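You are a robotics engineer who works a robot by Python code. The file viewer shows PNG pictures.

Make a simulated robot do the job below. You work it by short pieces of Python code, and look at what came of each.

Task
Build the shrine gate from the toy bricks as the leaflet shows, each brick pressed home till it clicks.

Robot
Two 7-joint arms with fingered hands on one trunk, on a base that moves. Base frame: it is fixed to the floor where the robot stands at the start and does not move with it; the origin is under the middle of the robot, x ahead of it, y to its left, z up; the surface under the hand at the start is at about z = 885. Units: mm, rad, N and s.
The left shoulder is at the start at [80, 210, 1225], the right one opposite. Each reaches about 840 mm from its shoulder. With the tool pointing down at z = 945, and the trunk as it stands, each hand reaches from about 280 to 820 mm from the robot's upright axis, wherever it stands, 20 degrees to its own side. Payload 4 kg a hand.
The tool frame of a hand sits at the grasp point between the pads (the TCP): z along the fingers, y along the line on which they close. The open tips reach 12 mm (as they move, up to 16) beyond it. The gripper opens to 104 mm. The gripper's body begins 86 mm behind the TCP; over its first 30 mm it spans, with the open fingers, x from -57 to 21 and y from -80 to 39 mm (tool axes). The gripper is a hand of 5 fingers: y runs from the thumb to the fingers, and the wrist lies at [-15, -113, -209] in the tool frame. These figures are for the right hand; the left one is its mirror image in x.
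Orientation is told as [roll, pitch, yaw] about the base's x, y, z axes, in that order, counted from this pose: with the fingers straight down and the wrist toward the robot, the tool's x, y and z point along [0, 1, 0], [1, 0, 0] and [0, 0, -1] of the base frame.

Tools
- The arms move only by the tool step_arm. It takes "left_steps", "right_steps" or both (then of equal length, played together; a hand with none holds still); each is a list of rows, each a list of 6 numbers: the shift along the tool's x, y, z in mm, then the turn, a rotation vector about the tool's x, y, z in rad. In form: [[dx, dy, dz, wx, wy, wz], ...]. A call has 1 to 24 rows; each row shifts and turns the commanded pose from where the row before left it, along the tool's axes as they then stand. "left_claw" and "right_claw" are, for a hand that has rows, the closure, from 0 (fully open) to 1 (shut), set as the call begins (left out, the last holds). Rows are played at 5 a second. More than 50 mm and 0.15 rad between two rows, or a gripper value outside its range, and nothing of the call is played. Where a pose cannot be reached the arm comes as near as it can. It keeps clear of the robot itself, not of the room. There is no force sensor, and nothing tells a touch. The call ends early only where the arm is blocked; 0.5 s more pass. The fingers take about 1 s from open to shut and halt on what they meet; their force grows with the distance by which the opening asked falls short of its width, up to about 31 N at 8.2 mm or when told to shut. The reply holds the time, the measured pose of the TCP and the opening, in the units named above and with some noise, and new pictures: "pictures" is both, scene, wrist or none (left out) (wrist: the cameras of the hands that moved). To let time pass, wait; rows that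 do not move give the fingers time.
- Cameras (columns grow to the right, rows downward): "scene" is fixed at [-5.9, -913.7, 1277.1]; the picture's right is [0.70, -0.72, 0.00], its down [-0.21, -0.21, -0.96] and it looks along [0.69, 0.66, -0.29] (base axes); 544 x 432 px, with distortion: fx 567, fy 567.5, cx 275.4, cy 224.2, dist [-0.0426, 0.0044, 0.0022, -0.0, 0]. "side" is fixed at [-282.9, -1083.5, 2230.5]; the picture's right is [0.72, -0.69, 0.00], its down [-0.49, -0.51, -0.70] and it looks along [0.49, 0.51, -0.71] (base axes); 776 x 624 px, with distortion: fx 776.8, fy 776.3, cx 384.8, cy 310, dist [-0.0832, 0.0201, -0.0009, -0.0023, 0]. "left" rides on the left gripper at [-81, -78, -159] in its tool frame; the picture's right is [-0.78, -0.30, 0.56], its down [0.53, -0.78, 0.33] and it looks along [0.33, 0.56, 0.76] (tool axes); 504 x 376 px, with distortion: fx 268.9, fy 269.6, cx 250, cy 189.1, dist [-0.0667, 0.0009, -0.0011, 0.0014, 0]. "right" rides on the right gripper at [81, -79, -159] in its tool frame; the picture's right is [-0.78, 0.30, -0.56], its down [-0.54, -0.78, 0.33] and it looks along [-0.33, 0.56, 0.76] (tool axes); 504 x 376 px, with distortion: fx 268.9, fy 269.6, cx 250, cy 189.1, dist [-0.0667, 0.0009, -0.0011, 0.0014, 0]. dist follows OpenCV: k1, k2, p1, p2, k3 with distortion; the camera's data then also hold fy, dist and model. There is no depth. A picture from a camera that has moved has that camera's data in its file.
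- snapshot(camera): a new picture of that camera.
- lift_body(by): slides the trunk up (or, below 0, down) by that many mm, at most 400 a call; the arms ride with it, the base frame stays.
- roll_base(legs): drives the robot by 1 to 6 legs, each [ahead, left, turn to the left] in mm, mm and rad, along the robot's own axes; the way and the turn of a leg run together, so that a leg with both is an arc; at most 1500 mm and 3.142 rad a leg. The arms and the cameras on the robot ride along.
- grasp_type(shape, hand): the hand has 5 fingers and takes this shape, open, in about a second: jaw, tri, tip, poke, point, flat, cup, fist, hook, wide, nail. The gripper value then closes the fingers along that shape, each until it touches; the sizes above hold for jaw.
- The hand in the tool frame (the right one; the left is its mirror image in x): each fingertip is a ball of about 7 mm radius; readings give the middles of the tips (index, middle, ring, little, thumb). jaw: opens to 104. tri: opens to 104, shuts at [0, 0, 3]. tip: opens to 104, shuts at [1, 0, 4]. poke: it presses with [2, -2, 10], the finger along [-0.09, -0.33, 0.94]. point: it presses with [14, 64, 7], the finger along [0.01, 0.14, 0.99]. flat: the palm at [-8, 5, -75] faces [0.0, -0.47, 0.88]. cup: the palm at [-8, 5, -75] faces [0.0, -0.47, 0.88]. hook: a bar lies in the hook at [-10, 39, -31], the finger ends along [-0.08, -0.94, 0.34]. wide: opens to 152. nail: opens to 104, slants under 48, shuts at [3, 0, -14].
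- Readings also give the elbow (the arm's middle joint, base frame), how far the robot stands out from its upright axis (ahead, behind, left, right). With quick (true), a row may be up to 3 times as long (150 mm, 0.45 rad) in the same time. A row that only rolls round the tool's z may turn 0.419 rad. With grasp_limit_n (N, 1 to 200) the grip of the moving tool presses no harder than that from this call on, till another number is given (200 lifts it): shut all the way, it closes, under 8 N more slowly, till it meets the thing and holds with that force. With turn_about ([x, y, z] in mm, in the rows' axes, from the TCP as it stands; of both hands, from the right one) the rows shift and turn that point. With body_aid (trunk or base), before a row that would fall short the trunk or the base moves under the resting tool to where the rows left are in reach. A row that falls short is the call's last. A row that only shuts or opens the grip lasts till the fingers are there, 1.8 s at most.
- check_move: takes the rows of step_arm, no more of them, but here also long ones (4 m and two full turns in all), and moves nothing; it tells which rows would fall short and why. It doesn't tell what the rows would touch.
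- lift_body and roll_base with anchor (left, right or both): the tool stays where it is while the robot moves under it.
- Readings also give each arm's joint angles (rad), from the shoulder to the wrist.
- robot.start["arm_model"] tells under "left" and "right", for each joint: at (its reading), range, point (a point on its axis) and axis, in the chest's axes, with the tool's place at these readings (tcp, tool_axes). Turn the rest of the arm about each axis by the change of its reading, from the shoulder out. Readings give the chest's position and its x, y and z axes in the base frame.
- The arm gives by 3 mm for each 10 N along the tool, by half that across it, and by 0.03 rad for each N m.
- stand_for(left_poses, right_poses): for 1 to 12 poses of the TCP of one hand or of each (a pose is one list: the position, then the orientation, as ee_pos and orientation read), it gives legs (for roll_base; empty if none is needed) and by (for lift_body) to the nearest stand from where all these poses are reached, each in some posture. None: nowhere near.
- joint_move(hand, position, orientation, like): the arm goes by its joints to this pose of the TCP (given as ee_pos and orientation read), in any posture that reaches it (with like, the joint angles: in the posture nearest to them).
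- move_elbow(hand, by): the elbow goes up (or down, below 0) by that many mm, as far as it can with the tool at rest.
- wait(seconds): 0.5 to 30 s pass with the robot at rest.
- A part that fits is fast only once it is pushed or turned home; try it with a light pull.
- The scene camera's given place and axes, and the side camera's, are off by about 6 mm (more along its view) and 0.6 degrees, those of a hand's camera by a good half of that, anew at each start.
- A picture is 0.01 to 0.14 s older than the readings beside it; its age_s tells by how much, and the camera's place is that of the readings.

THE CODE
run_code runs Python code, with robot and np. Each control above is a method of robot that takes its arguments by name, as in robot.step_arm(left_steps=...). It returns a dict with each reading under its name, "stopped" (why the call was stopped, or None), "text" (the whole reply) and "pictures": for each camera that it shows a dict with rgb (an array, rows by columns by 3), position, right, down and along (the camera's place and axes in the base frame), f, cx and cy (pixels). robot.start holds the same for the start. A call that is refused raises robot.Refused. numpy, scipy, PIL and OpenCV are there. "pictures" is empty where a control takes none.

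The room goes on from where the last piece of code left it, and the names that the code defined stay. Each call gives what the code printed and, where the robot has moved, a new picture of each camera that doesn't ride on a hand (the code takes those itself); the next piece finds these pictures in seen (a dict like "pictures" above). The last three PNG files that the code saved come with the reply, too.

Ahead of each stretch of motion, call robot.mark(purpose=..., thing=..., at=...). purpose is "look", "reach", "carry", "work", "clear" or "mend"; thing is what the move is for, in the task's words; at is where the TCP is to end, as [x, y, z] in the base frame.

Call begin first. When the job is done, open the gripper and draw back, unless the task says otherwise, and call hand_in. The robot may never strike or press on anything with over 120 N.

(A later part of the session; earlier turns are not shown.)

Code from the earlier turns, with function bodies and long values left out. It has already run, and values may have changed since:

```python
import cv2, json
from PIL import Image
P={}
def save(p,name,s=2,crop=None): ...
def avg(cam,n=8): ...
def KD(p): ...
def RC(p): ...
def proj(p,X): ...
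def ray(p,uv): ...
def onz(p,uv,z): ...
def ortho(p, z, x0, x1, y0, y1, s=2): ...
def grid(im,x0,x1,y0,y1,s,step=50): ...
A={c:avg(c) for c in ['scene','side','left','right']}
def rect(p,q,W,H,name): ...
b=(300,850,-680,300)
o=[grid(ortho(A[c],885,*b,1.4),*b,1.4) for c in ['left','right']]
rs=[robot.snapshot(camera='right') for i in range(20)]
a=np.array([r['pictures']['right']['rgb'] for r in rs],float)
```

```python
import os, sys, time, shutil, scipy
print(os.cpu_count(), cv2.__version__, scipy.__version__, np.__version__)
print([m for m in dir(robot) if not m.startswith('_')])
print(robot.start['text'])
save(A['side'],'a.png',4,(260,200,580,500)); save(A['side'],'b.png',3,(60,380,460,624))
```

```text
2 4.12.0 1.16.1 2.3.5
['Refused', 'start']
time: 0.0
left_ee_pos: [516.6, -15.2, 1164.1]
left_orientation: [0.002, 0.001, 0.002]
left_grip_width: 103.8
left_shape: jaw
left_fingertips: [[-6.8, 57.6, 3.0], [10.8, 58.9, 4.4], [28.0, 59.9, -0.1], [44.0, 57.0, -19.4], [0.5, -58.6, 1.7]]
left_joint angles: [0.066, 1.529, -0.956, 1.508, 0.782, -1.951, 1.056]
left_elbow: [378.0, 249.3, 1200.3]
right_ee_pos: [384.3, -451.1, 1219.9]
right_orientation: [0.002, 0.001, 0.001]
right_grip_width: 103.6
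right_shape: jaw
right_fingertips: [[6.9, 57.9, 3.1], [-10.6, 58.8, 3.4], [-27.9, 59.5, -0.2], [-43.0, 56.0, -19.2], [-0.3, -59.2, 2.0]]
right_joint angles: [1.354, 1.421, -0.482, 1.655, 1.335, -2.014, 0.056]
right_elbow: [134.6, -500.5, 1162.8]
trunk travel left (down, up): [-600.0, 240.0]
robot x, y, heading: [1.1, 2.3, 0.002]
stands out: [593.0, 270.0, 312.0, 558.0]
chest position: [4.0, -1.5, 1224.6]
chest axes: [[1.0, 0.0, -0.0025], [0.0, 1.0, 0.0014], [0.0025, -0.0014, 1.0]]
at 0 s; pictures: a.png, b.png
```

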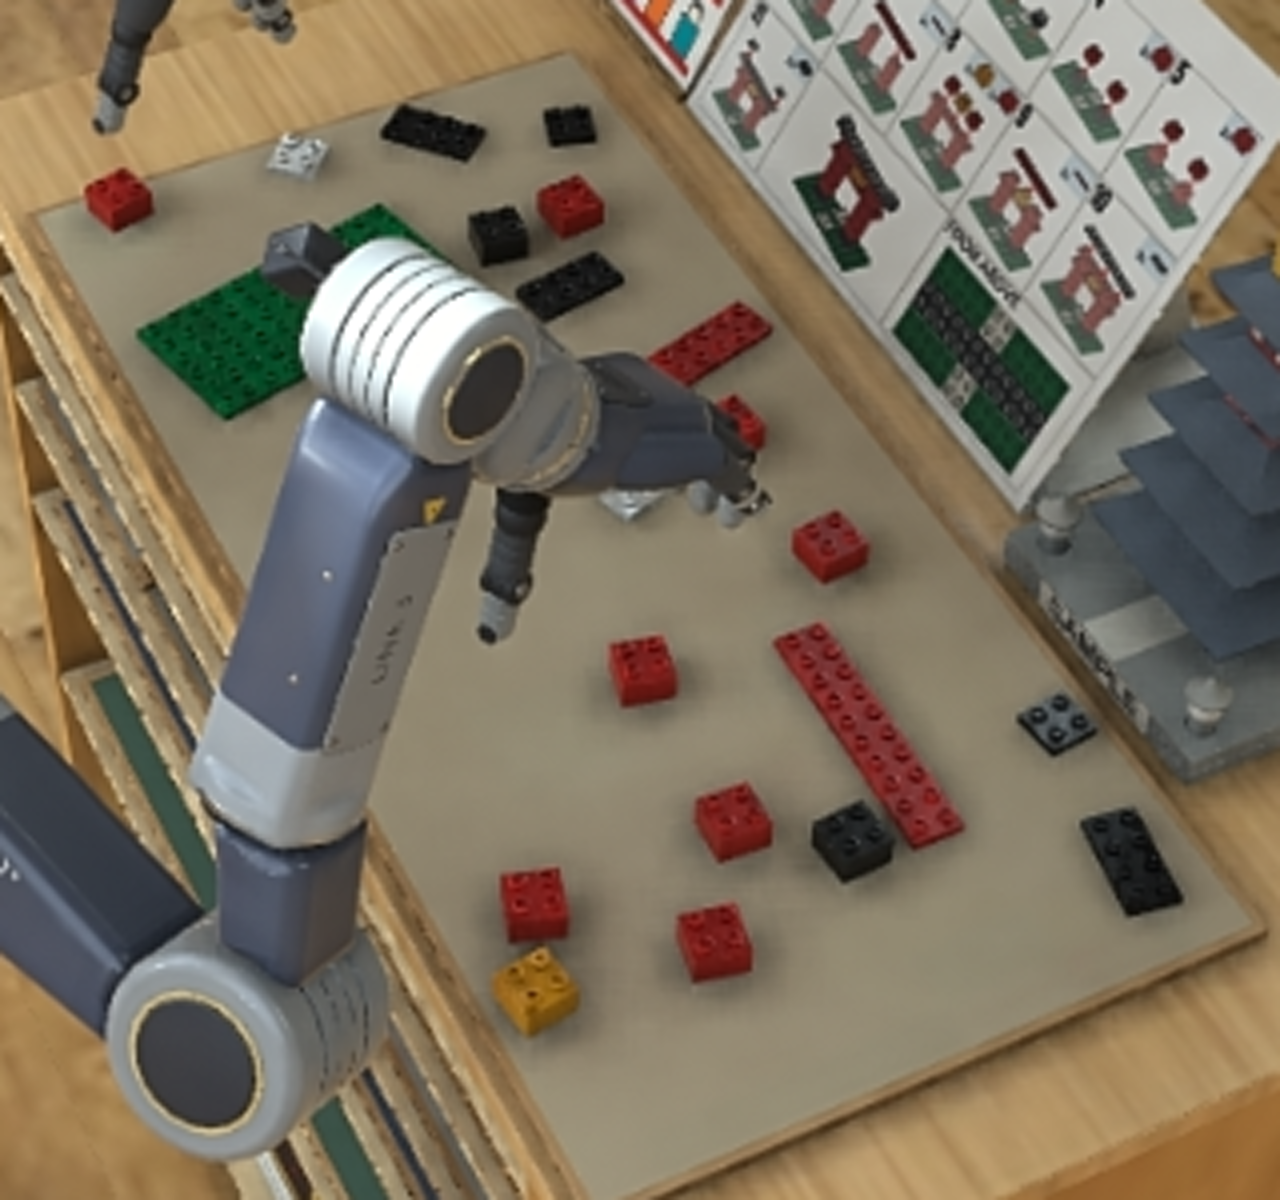

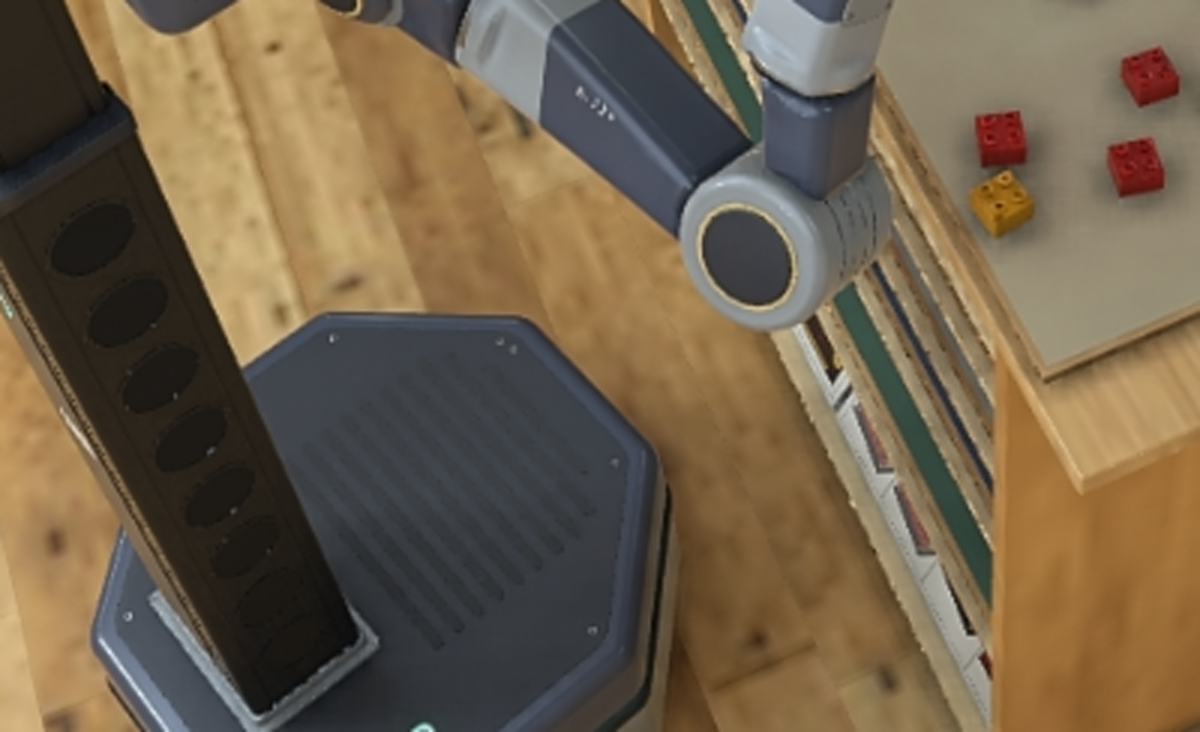

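```python
src=r'''
from scipy.spatial.transform import Rotation as Rot
from scipy.optimize import least_squares
GE=dict(p=16.,gap=0.2,b=19.2,pl=6.4,sr=4.8,si=3.0,sh=3.5)
def TT(p=(0,0,0),R=None):
    T=np.eye(4); T[:3,3]=p
    if R is not None: T[:3,:3]=R
    return T
def Rz(a): return Rot.from_rotvec([0,0,a]).as_matrix()
def EX(v): return TT(v[:3],Rot.from_rotvec(v[3:6]).as_matrix())
def LG(T): return np.r_[T[:3,3],Rot.from_matrix(T[:3,:3]).as_rotvec()]
inv=np.linalg.inv
def camT(p): return TT(p['position'],RC(p).T)
def withT(p,T):
    q=dict(p); q['position']=T[:3,3].copy(); q['right'],q['down'],q['along']=T[:3,0],T[:3,1],T[:3,2]; return q
def projc(p,c):
    z=np.maximum(c[...,2],1e-3); x=c[...,0]/z;y=c[...,1]/z;k1,k2,p1,p2,k3=p['dist']
    r2=x*x+y*y; r2c=np.minimum(r2,3.0); d=1+k1*r2c+k2*r2c**2
    return np.stack([p['f']*(x*d+2*p1*x*y+p2*(r2+2*x*x))+p['cx'],p['fy']*(y*d+p1*(r2+2*y*y)+2*p2*x*y)+p['cy']],-1)
_an=np.linspace(0,2*np.pi,20,endpoint=False); _ci=np.c_[np.cos(_an),np.sin(_an),0*_an]*1.008
def polys(p,Tc,items,ge=None):
    """items: (nx,ny,kind,T); returns painter-ordered (label,uv)"""
    ge=ge or GE; Ti=inv(Tc); prim=[]; C=Tc[:3,3]
    for k,(nx,ny,kind,T) in enumerate(items):
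        h=ge[kind]; a=nx*ge['p']/2-ge['gap']/2; b=ny*ge['p']/2-ge['gap']/2
        M=Ti@T; cl=inv(M)[:3,3]
        f=lambda X: projc(p,X@M[:3,:3].T+M[:3,3])
        cs=np.array([[a,b],[-a,b],[-a,-b],[a,-b]]); ns=[(0,1),(-1,0),(0,-1),(1,0)]
        ed=[np.linspace(cs[i],cs[(i+1)%4],2+(nx if i%2==0 else ny)//2) for i in range(4)]
        L=[]
        for i in range(4):
            if np.dot(cl[:2]-cs[i],ns[i])>0:
                e=ed[i]; L.append((1+k*8+1+i,f(np.r_[np.c_[e,np.zeros(len(e))],np.c_[e[::-1],np.full(len(e),h)]])))
        e=np.concatenate([x[:-1] for x in ed]); L.append((1+k*8,f(np.c_[e,np.full(len(e),h)])))
        prim.append((T[2,3],np.linalg.norm((T[:3,3]-C)[:2]),L))
        g=np.array([[(i-(nx-1)/2)*ge['p'],(j-(ny-1)/2)*ge['p'],h] for i in range(nx) for j in range(ny)])
        gw=g@T[:3,:3].T+T[:3,3]; keep=np.ones(len(g),bool)
        for k2,(nx2,ny2,kind2,T2) in enumerate(items):
            if k2!=k:
                l=(gw-T2[:3,3])@T2[:3,:3]
                keep&=~((abs(l[:,0])<nx2*8)&(abs(l[:,1])<ny2*8)&(l[:,2]>-ge['sh']-.5)&(l[:,2]<2))
        g=g[keep]; gw=gw[keep]
        if len(g):
            lo=f(g[:,None]+_ci*ge['sr']); hi=f(g[:,None]+_ci*ge['sr']+[0,0,ge['sh']]); ho=f(g[:,None]+_ci*ge['si']+[0,0,ge['sh']])
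            for i in range(len(g)):
                hull=cv2.convexHull(np.r_[lo[i],hi[i]].astype(np.float32))[:,0]
                prim.append((T[2,3]+h+2.5,np.linalg.norm((gw[i]-C)[:2]),[(1+k*8+5,hull),(1+k*8+6,hi[i]),(1+k*8+7,ho[i])]))
    prim.sort(key=lambda t:(round(t[0],1),-t[1]))
    return [x for t in prim for x in t[2]]
def rlabel(pl,roi,S):
    im=np.zeros(((roi[3]-roi[1])*S,(roi[2]-roi[0])*S),np.uint8)
    for l,uv in pl:
        q=(uv-[roi[0]-.5,roi[1]-.5])*S-.5
        c=q.mean(0); d=q-c; q=c+d*(1-0.45/np.maximum(np.linalg.norm(d,axis=1),1))[:,None]
        cv2.fillPoly(im,[np.round(np.clip(q,-2e4,2e4)*16).astype(np.int32)],int(l),8,4)
    return im
def HP(a,s=2.5): return a-cv2.GaussianBlur(a,(0,0),s)
class Patch:
    def __init__(s,p,Tc,items,only=None,mask=None,pad=7,ge=None,S=None,sig=0.65):
        s.p=p; pl=polys(p,Tc,items,ge); s.sig=sig
        only=range(len(items)) if only is None else only; s.only=list(only)
        uv=np.concatenate([u for l,u in pl if (l-1)//8 in s.only]); H,W=p['rgb'].shape[:2]
        s.roi=r=[int(np.clip(uv[:,0].min()-pad,0,W)),int(np.clip(uv[:,1].min()-pad,0,H)),int(np.clip(uv[:,0].max()+pad+1,0,W)),int(np.clip(uv[:,1].max()+pad+1,0,H))]
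        s.ok=r[2]-r[0]>12 and r[3]-r[1]>12
        if not s.ok: return
        s.S=S or (8 if (r[2]-r[0])*(r[3]-r[1])<12000 else 5)
        s.raw=np.asarray(p.get('f32',p['rgb']),np.float32)[r[1]:r[3],r[0]:r[2]]
        s.m0=np.ones(s.raw.shape[:2],np.float32)
        if mask is not None: s.m0=(mask[r[1]:r[3],r[0]:r[2]]==0).astype(np.float32)
        s.den=np.maximum(cv2.GaussianBlur(s.m0,(0,0),2.5),1e-3)
        s.I=s.hp(s.raw); s.w=None
    def hp(s,a):
        if a.ndim==3: return a-cv2.GaussianBlur(a*s.m0[...,None],(0,0),2.5)/s.den[...,None]
        return a-cv2.GaussianBlur(a*s.m0,(0,0),2.5)/s.den
    def colours(s,Tc,items,ge=None):
        lab=rlabel(polys(s.p,Tc,items,ge),s.roi,s.S); h,w=s.I.shape[:2]
        ls=np.flatnonzero(np.bincount(lab.ravel(),minlength=256)); ls=ls[ls>0]
        s.col=np.zeros((256,3),np.float32)
        cov=[cv2.resize((lab==l).astype(np.float32),(w,h),interpolation=cv2.INTER_AREA) for l in ls]
        own=sum([c for c,l in zip(cov,ls) if (l-1)//8 in s.only],np.zeros((h,w),np.float32))
        s.m=(cv2.dilate((own>.3).astype(np.uint8),np.ones((5,5),np.uint8))>0)&(s.m0>0)
        s.m[:1]=0;s.m[-1:]=0;s.m[:,:1]=0;s.m[:,-1:]=0
        if s.m.sum()<20: s.w=np.zeros(s.m.sum()); s.rms=99; s.sc=99; return np.zeros(s.m.sum()*3)
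        B=np.stack([s.hp(cv2.GaussianBlur(c,(0,0),s.sig))[s.m] for c in cov],1); y=s.I[s.m]; wt=np.ones(len(y))
        for it in range(3):
            c=np.linalg.solve((B*wt[:,None]).T@B+1e-3*np.eye(len(ls)),(B*wt[:,None]).T@y)
            e=np.linalg.norm(y-B@c,axis=1); sc=max(np.percentile(e,70)*1.5,3); wt=1/(1+(e/sc)**2)
        s.col[ls]=c; s.w=np.sqrt(wt)/sc*1.5; s.sc=sc; s.rms=np.sqrt(np.sum(wt*e*e)/np.sum(wt*(y*y).sum(1)))
        return ((B@c-y)*s.w[:,None]).ravel()
    def res(s,Tc,items,ge=None):
        lab=rlabel(polys(s.p,Tc,items,ge),s.roi,s.S); h,w=s.I.shape[:2]
        im=cv2.resize(cv2.LUT(cv2.merge([lab]*3),s.col.reshape(256,1,3)),(w,h),interpolation=cv2.INTER_AREA)
        return ((s.hp(cv2.GaussianBlur(im,(0,0),s.sig))-s.I)[s.m]*s.w[:,None]).ravel()
def gn(pats,x0,steps,prior=None,iters=8,verbose=False,infl=6.):
    """pats: list of (Patch, fn(x)->(Tc,items,ge), param indices). prior: fn(x)->residuals"""
    x=np.array(x0,float); n=len(x); steps=np.array(steps,float)
    for it in range(iters):
        H=np.zeros((n,n)); g=np.zeros(n)
        for P,fn,idx in pats:
            r=P.colours(*fn(x)); idx=list(range(n)) if idx is None else list(idx); J=[]
            for i in idx:
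                d=np.zeros(n); d[i]=steps[i]; J.append((P.res(*fn(x+d))-P.res(*fn(x-d)))/(2*steps[i]))
            J=np.array(J).T; H[np.ix_(idx,idx)]+=J.T@J/infl; g[idx]+=J.T@r/infl
        Hd=H.copy()
        if prior is not None:
            r=prior(x); J=np.array([(prior(x+np.eye(n)[i]*steps[i]*.01)-r)/(steps[i]*.01) for i in range(n)]).T
            H+=J.T@J; g+=J.T@r
        dx=-np.linalg.solve(H+np.diag(1e-3/steps**2),g)*1.3; m=np.max(abs(dx)/steps)
        if m>6: dx*=6/m
        x+=dx
        if verbose: print(it,x.round(3))
        if m<.08: break
    return x,np.linalg.inv(H+np.diag(1e-6/steps**2)),Hd
def overlay(p,Tc,items,roi=None,s=8,ge=None,gain=1.0,col=(0,255,255),pad=10):
    pl=polys(p,Tc,items,ge); H,W=p['rgb'].shape[:2]
    if roi is None:
        uv=np.concatenate([u for l,u in pl]); roi=[int(np.clip(uv[:,0].min()-pad,0,W-4)),int(np.clip(uv[:,1].min()-pad,0,H-4)),int(np.clip(uv[:,0].max()+pad,4,W)),int(np.clip(uv[:,1].max()+pad,4,H))]
    im=np.asarray(p.get('f32',p['rgb']),np.float32)[roi[1]:roi[3],roi[0]:roi[2]]
    im=np.clip(255*(np.clip(cv2.resize(im,None,fx=s,fy=s,interpolation=cv2.INTER_CUBIC),0,255)/255)**(1/gain),0,255).astype(np.uint8)
    lab=rlabel(pl,roi,s); lab=np.where(((lab-1)%8==7)&(lab>0),lab-1,lab)
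    e=np.zeros(lab.shape,bool); e[:-1]|=lab[:-1]!=lab[1:]; e[:,:-1]|=lab[:,:-1]!=lab[:,1:]
    o=im.copy(); o[e]=(0.45*o[e]+0.55*np.array(col)).astype(np.uint8)
    return o,im
def tile(ims,name,W=1400):
    rows=[];cur=[];w=0
    for im in ims:
        if cur and w+im.shape[1]>W: rows.append(cur);cur=[];w=0
        cur.append(im); w+=im.shape[1]+3
    rows.append(cur); W=max(sum(i.shape[1]+3 for i in r) for r in rows)
    out=np.zeros((sum(max(i.shape[0] for i in r)+3 for r in rows),W,3),np.uint8);y=0
    for r in rows:
        x=0
        for i in r: out[y:y+i.shape[0],x:x+i.shape[1]]=i; x+=i.shape[1]+3
        y+=max(i.shape[0] for i in r)+3
    Image.fromarray(out).save(name)
'''
open('fitlib.py','w').write(src); exec(src)
# hand-picked centres (px) of the pieces in each picture
def sidepx(u,v): return (260+(u+.5)/4-.5,200+(v+.5)/4-.5)
def scpx(u,v): return (90+(u+.5)/4-.5,195+(v+.5)/4-.5)
def hpx(u,v): return ((u+.5)/2.5-.5,(v+.5)/2.5-.5)
PC={'BASE':(12,6,'pl',-4,dict(left=hpx(768,566),scene=scpx(300,183))),
'G1':(2,2,'pl',25,dict(left=hpx(599,538),scene=scpx(318,101),side=sidepx(297,158))),
'G2':(2,2,'pl',0,dict(left=hpx(1085,313),right=hpx(267,251),scene=scpx(685,291))),
'R1':(2,2,'b',-15,dict(scene=scpx(98,118),side=sidepx(119,199))),
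'R2':(2,2,'b',-5,dict(left=hpx(720,340),scene=scpx(626,116),side=sidepx(571,206))),
'R3':(2,2,'b',-8,dict(left=hpx(1021,225),right=hpx(332,200),scene=scpx(813,243))),
'R4':(2,2,'b',-8,dict(left=hpx(1206,144),right=hpx(426,298),scene=scpx(953,318),side=sidepx(831,546))),
'R5':(2,2,'b',-35,dict(right=hpx(322,415),scene=scpx(693,412),side=sidepx(643,670))),
'R6':(2,2,'b',-16,dict(right=hpx(423,538),scene=scpx(826,540),side=sidepx(734,822))),
'R7':(2,2,'b',-33,dict(right=hpx(440,646),scene=scpx(799,660),side=sidepx(714,942))),
'R8':(2,2,'b',-38,dict(right=hpx(295,658),scene=scpx(503,624),side=sidepx(534,905))),
'Y':(2,2,'b',-5,dict(right=hpx(321,741),scene=scpx(492,717),side=sidepx(536,991))),
'B1':(2,2,'b',-28,dict(left=hpx(732,394),scene=scpx(538,133),side=sidepx(498,236))),
'B2':(2,2,'b',-10,dict(right=hpx(503,534),scene=scpx(1015,556),side=sidepx(853,841))),
'L1':(10,2,'pl',-3,dict(left=hpx(930,284),right=hpx(268,151),scene=scpx(732,217))),
'L2':(10,2,'pl',71,dict(right=hpx(478,439),scene=scpx(1022,470),side=sidepx(866,732))),
'K4a':(4,2,'pl',-68,dict(scene=scpx(476,88),side=sidepx(433,132))),
'K4b':(4,2,'pl',-8,dict(left=hpx(800,349),right=hpx(176,64),scene=scpx(621,168),side=sidepx(570,287))),
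'K4c':(4,2,'pl',62,dict(right=hpx(640,507),side=sidepx(1131,861))),
'K2a':(2,2,'pl',-35,dict(left=hpx(638,339),side=sidepx(570,125))),
'K2b':(2,2,'pl',-5,dict(right=hpx(582,418),side=sidepx(1057,724)))}
def tri(obs):
    Am=np.zeros((3,3));b=np.zeros(3)
    for p,uv in obs:
        d=ray(p,[uv])[0]; M=np.eye(3)-np.outer(d,d); Am+=M; b+=M@p['position']
    return np.linalg.solve(Am,b)
for n,(nx,ny,k,yaw,o) in PC.items():
    X=tri([(A[c],uv) for c,uv in o.items()]); print(n,X.round(1),'bottom',round(X[2]-GE[k]/2-1,1),{c:(proj(A[c],X)-uv).round(1).tolist() for c,uv in o.items()})
```

```text
BASE [616.9  12.1 904. ] bottom 899.8 {'left': [-0.1, -3.8], 'scene': [-3.0, 0.9]}
G1 [709.5 132.7 902.9] bottom 898.7 {'left': [-1.1, -1.5], 'scene': [-4.6, 0.6], 'side': [3.1, 0.5]}
G2 [ 646.5 -233.4  899.3] bottom 895.1 {'left': [1.9, -0.4], 'right': [4.4, -3.8], 'scene': [-5.0, 3.5]}
R1 [601.2 185.  904.9] bottom 894.3 {'scene': [-3.7, 0.9], 'side': [3.0, -1.0]}
R2 [798.7 -31.6 909.3] bottom 898.7 {'left': [-1.2, -1.8], 'scene': [-4.3, 0.6], 'side': [2.8, 1.0]}
R3 [ 722.6 -242.5  904.1] bottom 893.5 {'left': [1.5, -0.1], 'right': [3.9, -3.3], 'scene': [-4.3, 3.4]}
R4 [ 693.5 -346.6  907.5] bottom 896.9 {'left': [1.5, -0.5], 'right': [2.7, -4.5], 'scene': [-6.0, 2.2], 'side': [1.7, 2.5]}
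R5 [ 544.4 -339.2  913.4] bottom 902.8 {'right': [4.1, -3.7], 'scene': [-7.0, 0.6], 'side': [1.4, 2.4]}
R6 [ 503.1 -445.6  913.4] bottom 902.8 {'right': [4.3, -3.7], 'scene': [-7.6, 0.7], 'side': [0.9, 2.4]}
R7 [ 439.4 -491.8  914.1] bottom 903.5 {'right': [4.3, -3.8], 'scene': [-8.5, 0.4], 'side': [1.0, 2.3]}
R8 [ 389.7 -410.7  915.1] bottom 904.5 {'right': [4.8, -4.0], 'scene': [-8.4, 0.0], 'side': [1.1, 1.8]}
Y [ 353.1 -449.4  915. ] bottom 904.4 {'right': [4.9, -4.3], 'scene': [-8.9, -0.1], 'side': [1.0, 1.7]}
B1 [746.  -19.3 909.2] bottom 898.6 {'left': [-1.0, -1.2], 'scene': [-4.2, 0.4], 'side': [3.0, 0.6]}
B2 [ 539.1 -498.5  913. ] bottom 902.4 {'right': [3.8, -3.4], 'scene': [-7.5, 0.8], 'side': [1.0, 2.6]}
L1 [ 731.  -178.7  897.9] bottom 893.7 {'left': [1.3, -1.1], 'right': [4.2, -3.5], 'scene': [-5.1, 3.8]}
L2 [ 607.5 -448.3  902.1] bottom 897.9 {'right': [4.3, -3.4], 'scene': [-7.5, 1.8], 'side': [1.0, 2.3]}
K4a [798.3  96.3 899.4] bottom 895.2 {'scene': [-3.7, 0.5], 'side': [3.3, -0.5]}
K4b [747.3 -79.7 899.9] bottom 895.7 {'left': [0.4, -0.2], 'right': [3.1, -4.4], 'scene': [-5.5, 1.9], 'side': [1.9, 1.9]}
K4c [ 633.8 -602.9  907.5] bottom 903.3 {'right': [1.8, -2.6], 'side': [-2.1, 2.7]}
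K2a [846.   28.2 915.1] bottom 910.9 {'left': [-0.5, -0.5], 'side': [-0.2, 0.6]}
K2b [ 678.8 -516.6  907.7] bottom 903.5 {'right': [1.6, -2.5], 'side': [-1.7, 2.6]}
at 0 s; pictures: none, as the robot has not moved
```

```python
cams=['scene','side','left','right']; names=list(PC)
sig={'scene':[6,6,10,.01,.01,.01],'side':[6,6,10,.01,.01,.01],'left':[3.5,3.5,5,.006,.006,.006],'right':[3.5,3.5,5,.006,.006,.006]}
def f(x):
    r=[x[:24]/np.concatenate([sig[c] for c in cams])]
    Ts={c:camT(A[c])@EX(x[6*i:6*i+6]) for i,c in enumerate(cams)}
    for j,n in enumerate(names):
        nx,ny,k,yaw,o=PC[n]; X=np.r_[x[25+2*j:27+2*j],x[24]+GE[k]/2+1,1]
        for c,uv in o.items(): r.append((projc(A[c],(inv(Ts[c])@X)[:3])-uv)/(0.6 if nx<5 else 2))
    return np.concatenate(r)
x0=np.r_[np.zeros(24),890,np.concatenate([tri([(A[c],uv) for c,uv in PC[n][4].items()])[:2] for n in names])]
s=least_squares(f,x0); x=s.x
print(x[:24].reshape(4,6).round(4),x[24],np.sqrt(np.diag(inv(s.jac.T@s.jac)))[24],s.cost)
xp=np.r_[x[:25],np.concatenate([np.r_[x[25+2*j:27+2*j],np.radians(PC[n][3])] for j,n in enumerate(names)])]
def mk(ci,j):
    c=cams[ci]; n=names[j]; T0=camT(A[c])
    def fn(x):
        ge=dict(GE)
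        if len(x)>88: ge.update(b=x[88],pl=x[89],sh=x[90],sr=x[91],si=x[92])
        return T0@EX(x[6*ci:6*ci+6]),[(PC[n][0],PC[n][1],PC[n][2],TT([x[25+3*j],x[26+3*j],x[24]],Rz(x[27+3*j])))],ge
    return fn
def showall(x,c,name):
    ims=[]
    for j,n in enumerate(names):
        if c in PC[n][4]:
            Tc,it,ge=mk(cams.index(c),j)(x); o,_=overlay(A[c],Tc,it,s=6,ge=ge,gain=1.4,pad=5); cv2.putText(o,n,(2,14),0,.5,(255,255,0),1); ims.append(o)
    tile(ims,name)
showall(xp,'left','a.png');showall(xp,'right','b.png');showall(xp,'side','c.png')
```

```text
[[-5.6879e+00  4.5434e+00 -3.6530e+00 -2.0000e-04 -6.2000e-03 -1.0000e-03]
 [-2.3850e-01  1.3582e+00  1.6100e-02 -3.1000e-03  1.7000e-03  2.4000e-03]
 [ 1.2697e+00  1.4624e+00 -2.3948e+00 -1.0000e-03  2.3000e-03  4.0000e-04]
 [ 2.4109e+00 -4.0985e+00  1.9510e+00  6.5000e-03  3.9000e-03  5.0000e-04]] 896.4606391936464 4.276002372919372 6.1609947197487385
at 0 s; pictures: a.png, b.png, c.png
```

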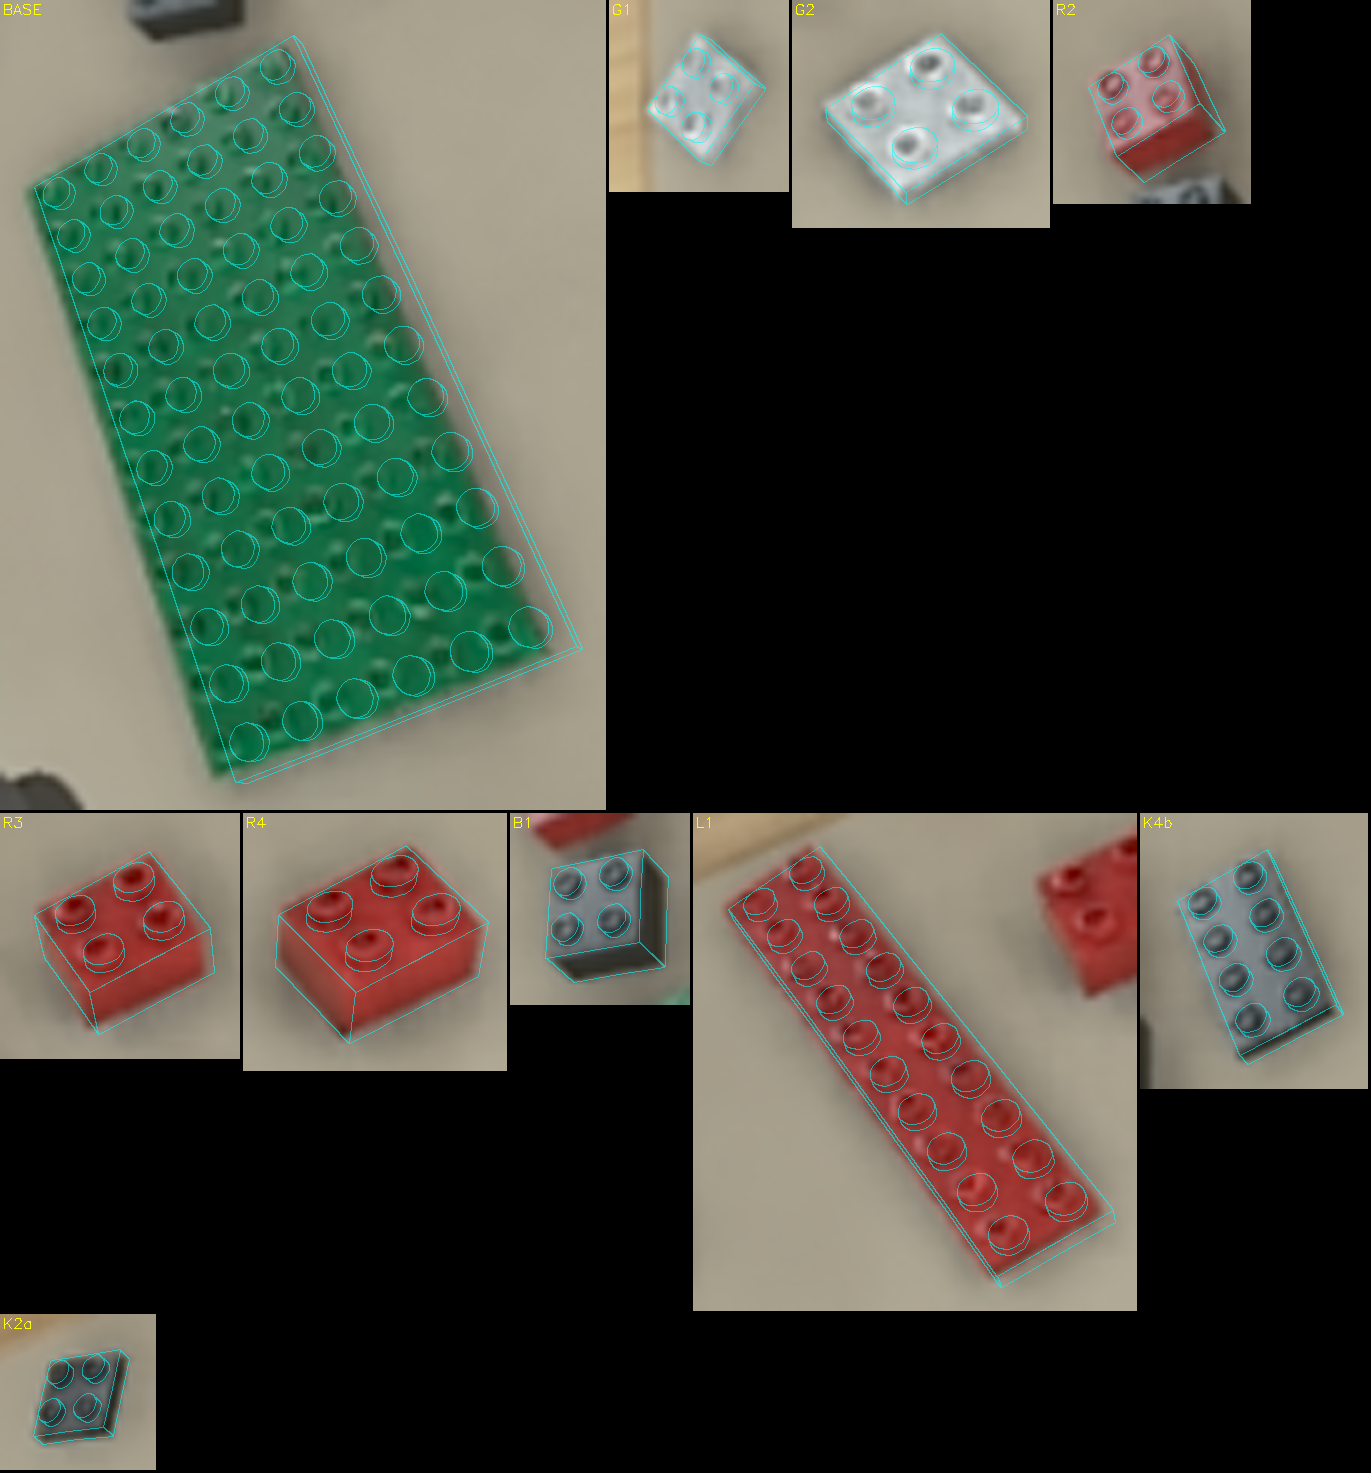

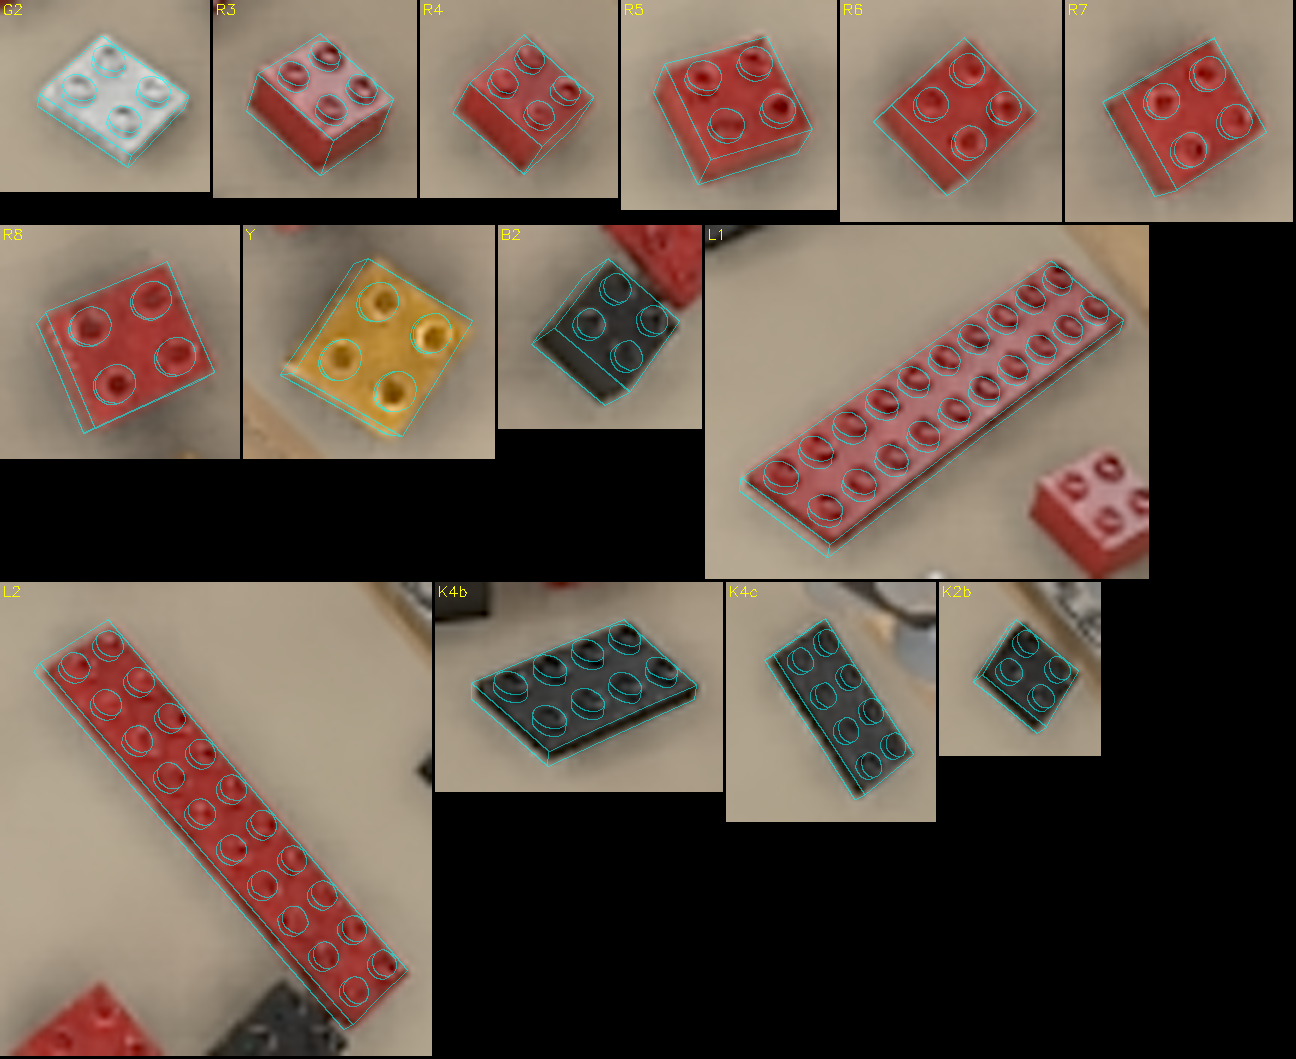

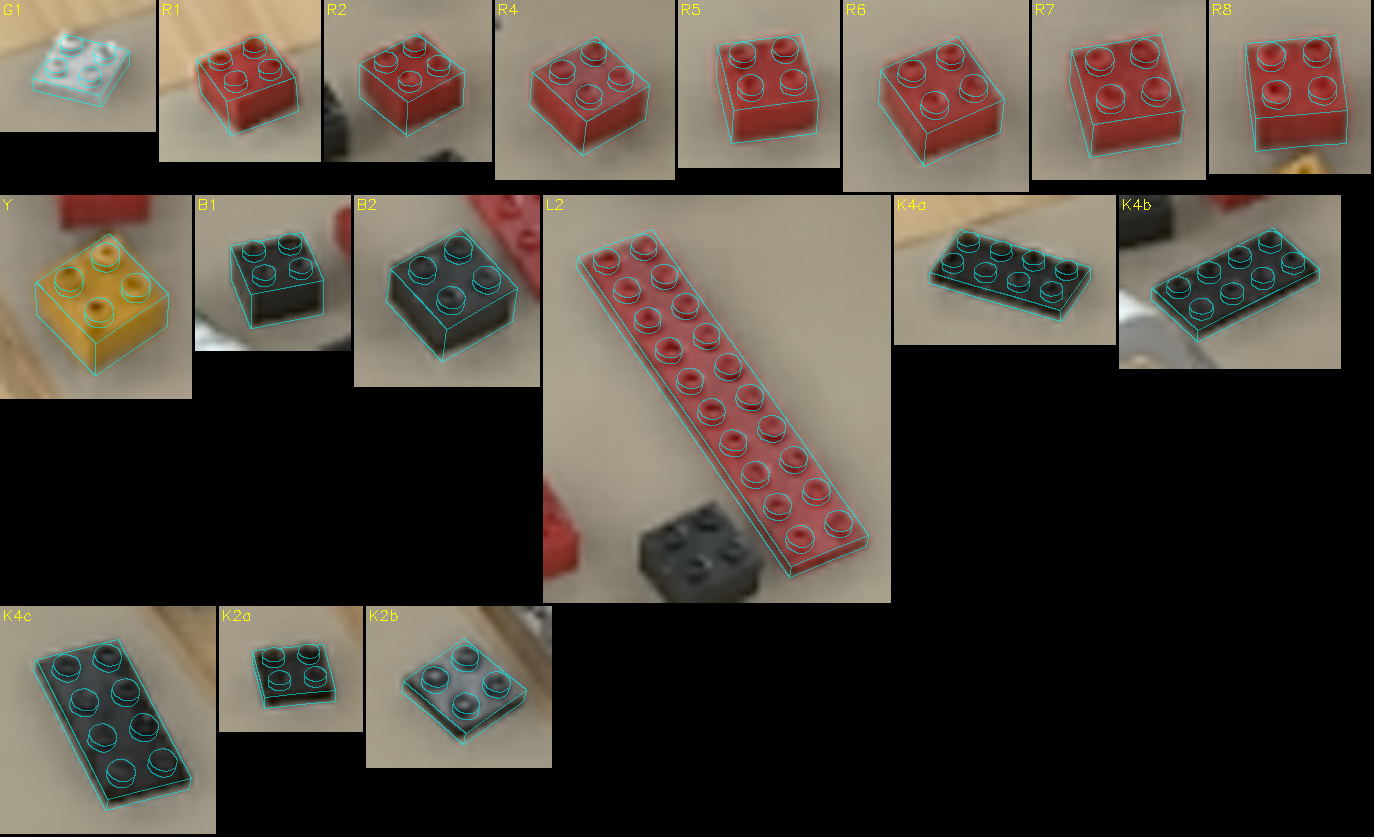

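```python
xq=np.r_[xp,19.2,6.4,3.5,4.8,3.0]; xq[26]+=5; xq[25]+=1
t=time.time()
pats=[]
for ci,c in enumerate(cams):
    for j,n in enumerate(names):
        if c in PC[n][4] and (c,n) not in [('scene','L1'),('scene','L2'),('scene','R8')]:
            fn=mk(ci,j); Tc,it,ge=fn(xq); pats.append((Patch(A[c],Tc,it,S=6),fn,list(range(6*ci,6*ci+6))+[24,25+3*j,26+3*j,27+3*j,88 if PC[n][2]=='b' else 89,90,91,92]))
steps=np.r_[np.tile([.5,.5,1.5,.001,.001,.002],4),.5,np.tile([.5,.5,.015],21),.5,.5,.4,.3,.3]
pr=lambda x: np.r_[x[:24]/np.concatenate([sig[c] for c in cams])]
xq,C,_=gn(pats,xq,steps,pr,iters=8)
print(time.time()-t); print(xq[:24].reshape(4,6).round(4),xq[24],xq[88:].round(2),np.sqrt(np.diag(C))[[24,88,89,90,91,92]].round(2))
for j,n in enumerate(names): print(n,xq[25+3*j:27+3*j].round(1),np.degrees(xq[27+3*j]).round(1))
showall(xq,'left','a.png');showall(xq,'scene','b.png')
```

```text
44.31265592575073
[[-4.5725e+00  6.2531e+00 -5.9914e+00  1.2000e-03 -7.6000e-03 -1.0000e-03]
 [-3.0000e-03  3.5943e+00 -5.1640e+00 -1.9000e-03  1.5000e-03  1.0000e-03]
 [ 1.8026e+00  1.1557e+00 -3.5820e+00 -2.9000e-03  4.0000e-04  1.4000e-03]
 [ 2.6398e+00 -3.4955e+00 -1.3800e-01  8.0000e-03  4.5000e-03 -2.1000e-03]] 897.0804700865749 [18.36  5.18  4.51  4.58  2.86] [0.12 0.07 0.07 0.06 0.03 0.03]
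BASE [610.4  20.4] -4.7
G1 [703.4 132.2] 28.8
G2 [ 643.9 -231.1] -1.4
R1 [586.5 175.2] -4.8
R2 [792.3 -31.8] -13.7
R3 [ 718.3 -240.4] -13.2
R4 [ 691.3 -346.8] -12.5
R5 [ 545.5 -336.7] -30.3
R6 [ 504.9 -444.2] -21.0
R7 [ 440.7 -491.1] -29.5
R8 [ 390.3 -409.3] -35.0
Y [ 353.2 -448.9] -10.2
B1 [739.3 -19.8] -27.5
B2 [ 541.4 -497.3] -14.7
L1 [ 728.9 -176.2] -2.9
L2 [ 607.6 -449.8] 70.7
K4a [784.5  89.5] -68.0
K4b [744.2 -79.8] -8.7
K4c [ 643.  -606.9] 61.8
K2a [854.5  31.5] -35.7
K2b [ 688.4 -519.3] -11.6
at 0 s; pictures: a.png, b.png
```

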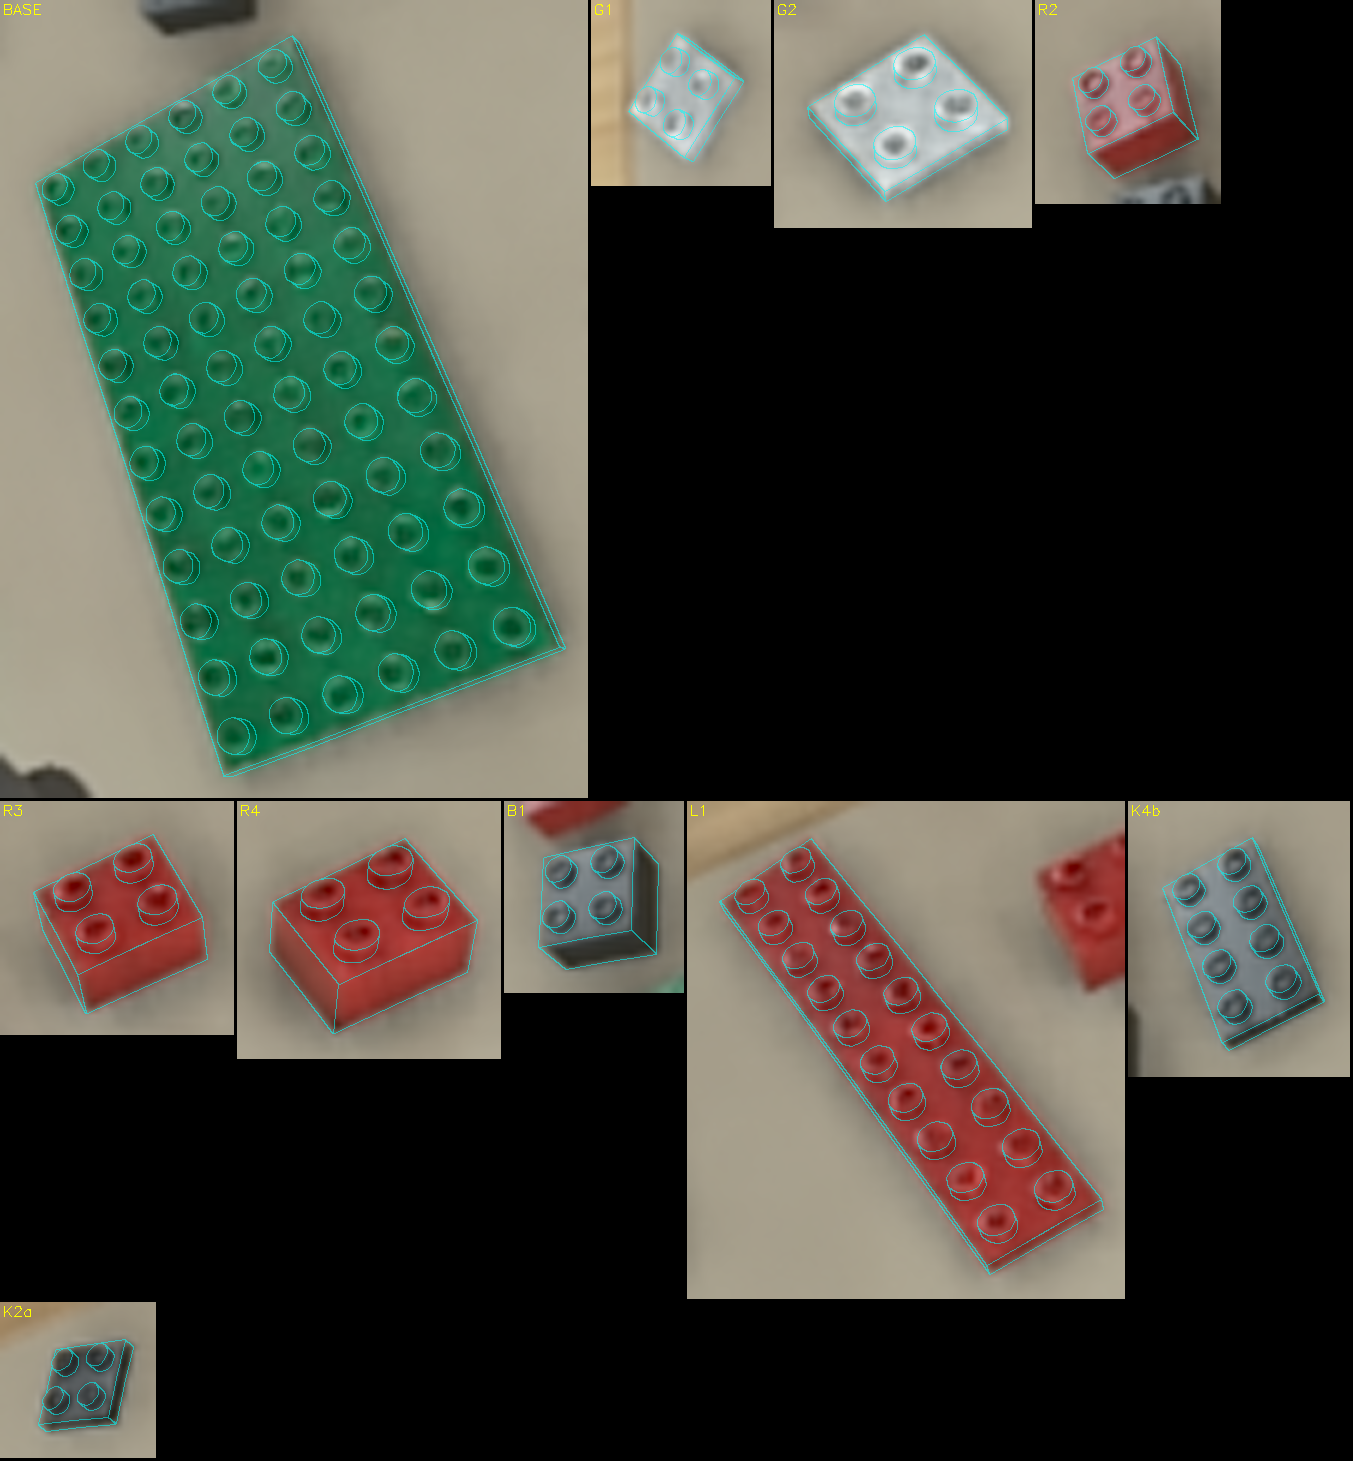

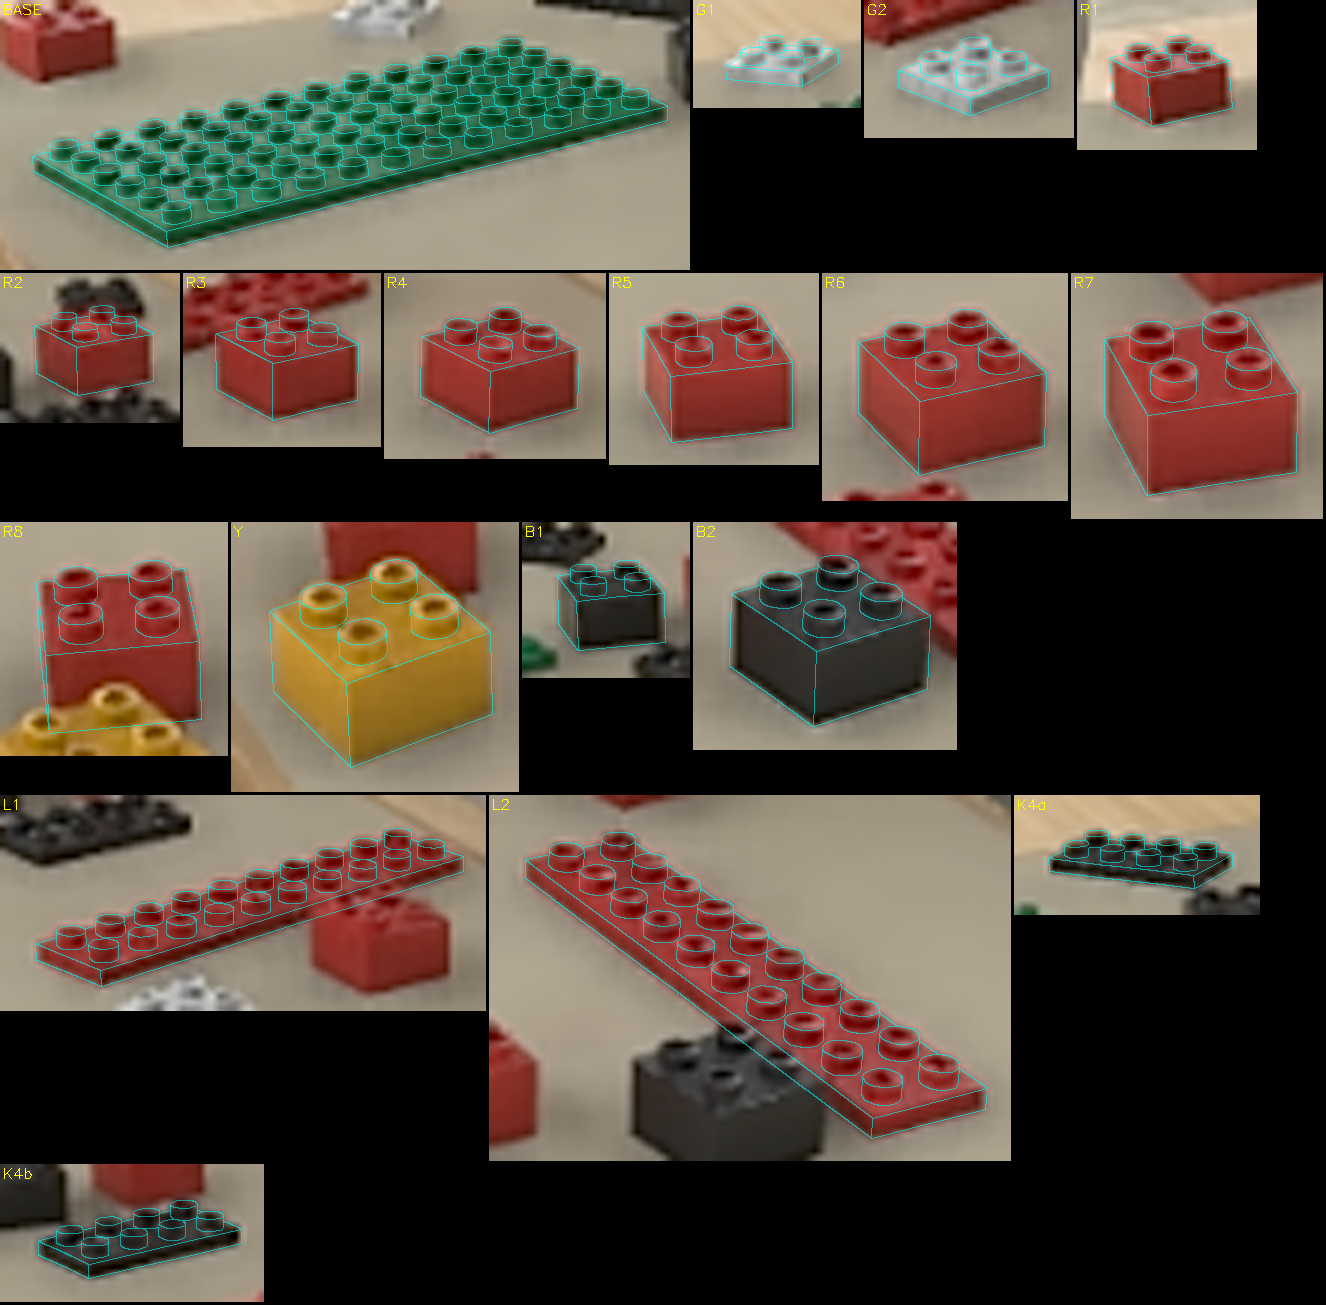

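```python
CT={c:camT(A[c])@EX(xq[6*i:6*i+6]) for i,c in enumerate(cams)}
AC={c:withT(A[c],CT[c]) for c in cams}
Z0=xq[24]
POS={n:xq[25+3*j:28+3*j].copy() for j,n in enumerate(names)}
def crop(p,r,s,g=1.3):
    im=np.asarray(p.get('f32',p['rgb']),np.float32)[r[1]:r[3],r[0]:r[2]]
    return np.clip(255*(np.clip(cv2.resize(im,None,fx=s,fy=s,interpolation=cv2.INTER_CUBIC),0,255)/255)**(1/g),0,255).astype(np.uint8)
tile([crop(A['scene'],(160,40,310,125),8),crop(A['left'],(240,280,310,345),8),crop(A['left'],(180,140,255,210),8)],'a.png')
b=(200,1000,-800,350)
Image.fromarray(grid(ortho(AC['side'],888,*b,1.2),*b,1.2)).save('b.png')
Image.fromarray(np.vstack([grid(ortho(AC['side'],z,-300,600,-800,500,.8),-300,600,-800,500,.8,100) for z in (0,250)])).save('c.png')
for c,q in [('scene',[(336.5,103),(464.5,122),(389.5,271),(281,216)]),]:
    q2=[(487,131),(585,226),(516,326),(432,226)]
    for u,v in zip(q,q2): print(tri([(AC['scene'],u),(AC['side'],v)]).round(0))
print('pagoda top',tri([(AC['scene'],(488,72)),(AC['side'],(596,235))]).round(0))
print('roof corners',[tri([(AC['scene'],a),(AC['side'],b)]).round(0) for a,b in [((415,255),(533,325)),((423,228),(541,312)),((431,200),(548,298))]])
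print('doll',[tri([(AC['scene'],a),(AC['side'],b)]).round(0) for a,b in [((274,127),(428,122)),((311,135),(463,158)),((247,197),(400,184))]])
```

```text
[1073.  -50. 1152.]
[ 942. -446. 1152.]
[ 810. -396.  892.]
[939.   2. 887.]
pagoda top [ 830. -532. 1244.]
roof corners [array([ 805., -446.,  937.]), array([ 806., -458.,  987.]), array([ 807., -467., 1038.])]
doll [array([1086.,  169., 1074.]), array([1024.,  -17., 1077.]), array([1009.,  198.,  887.])]
at 0 s; pictures: a.png, b.png, c.png
```

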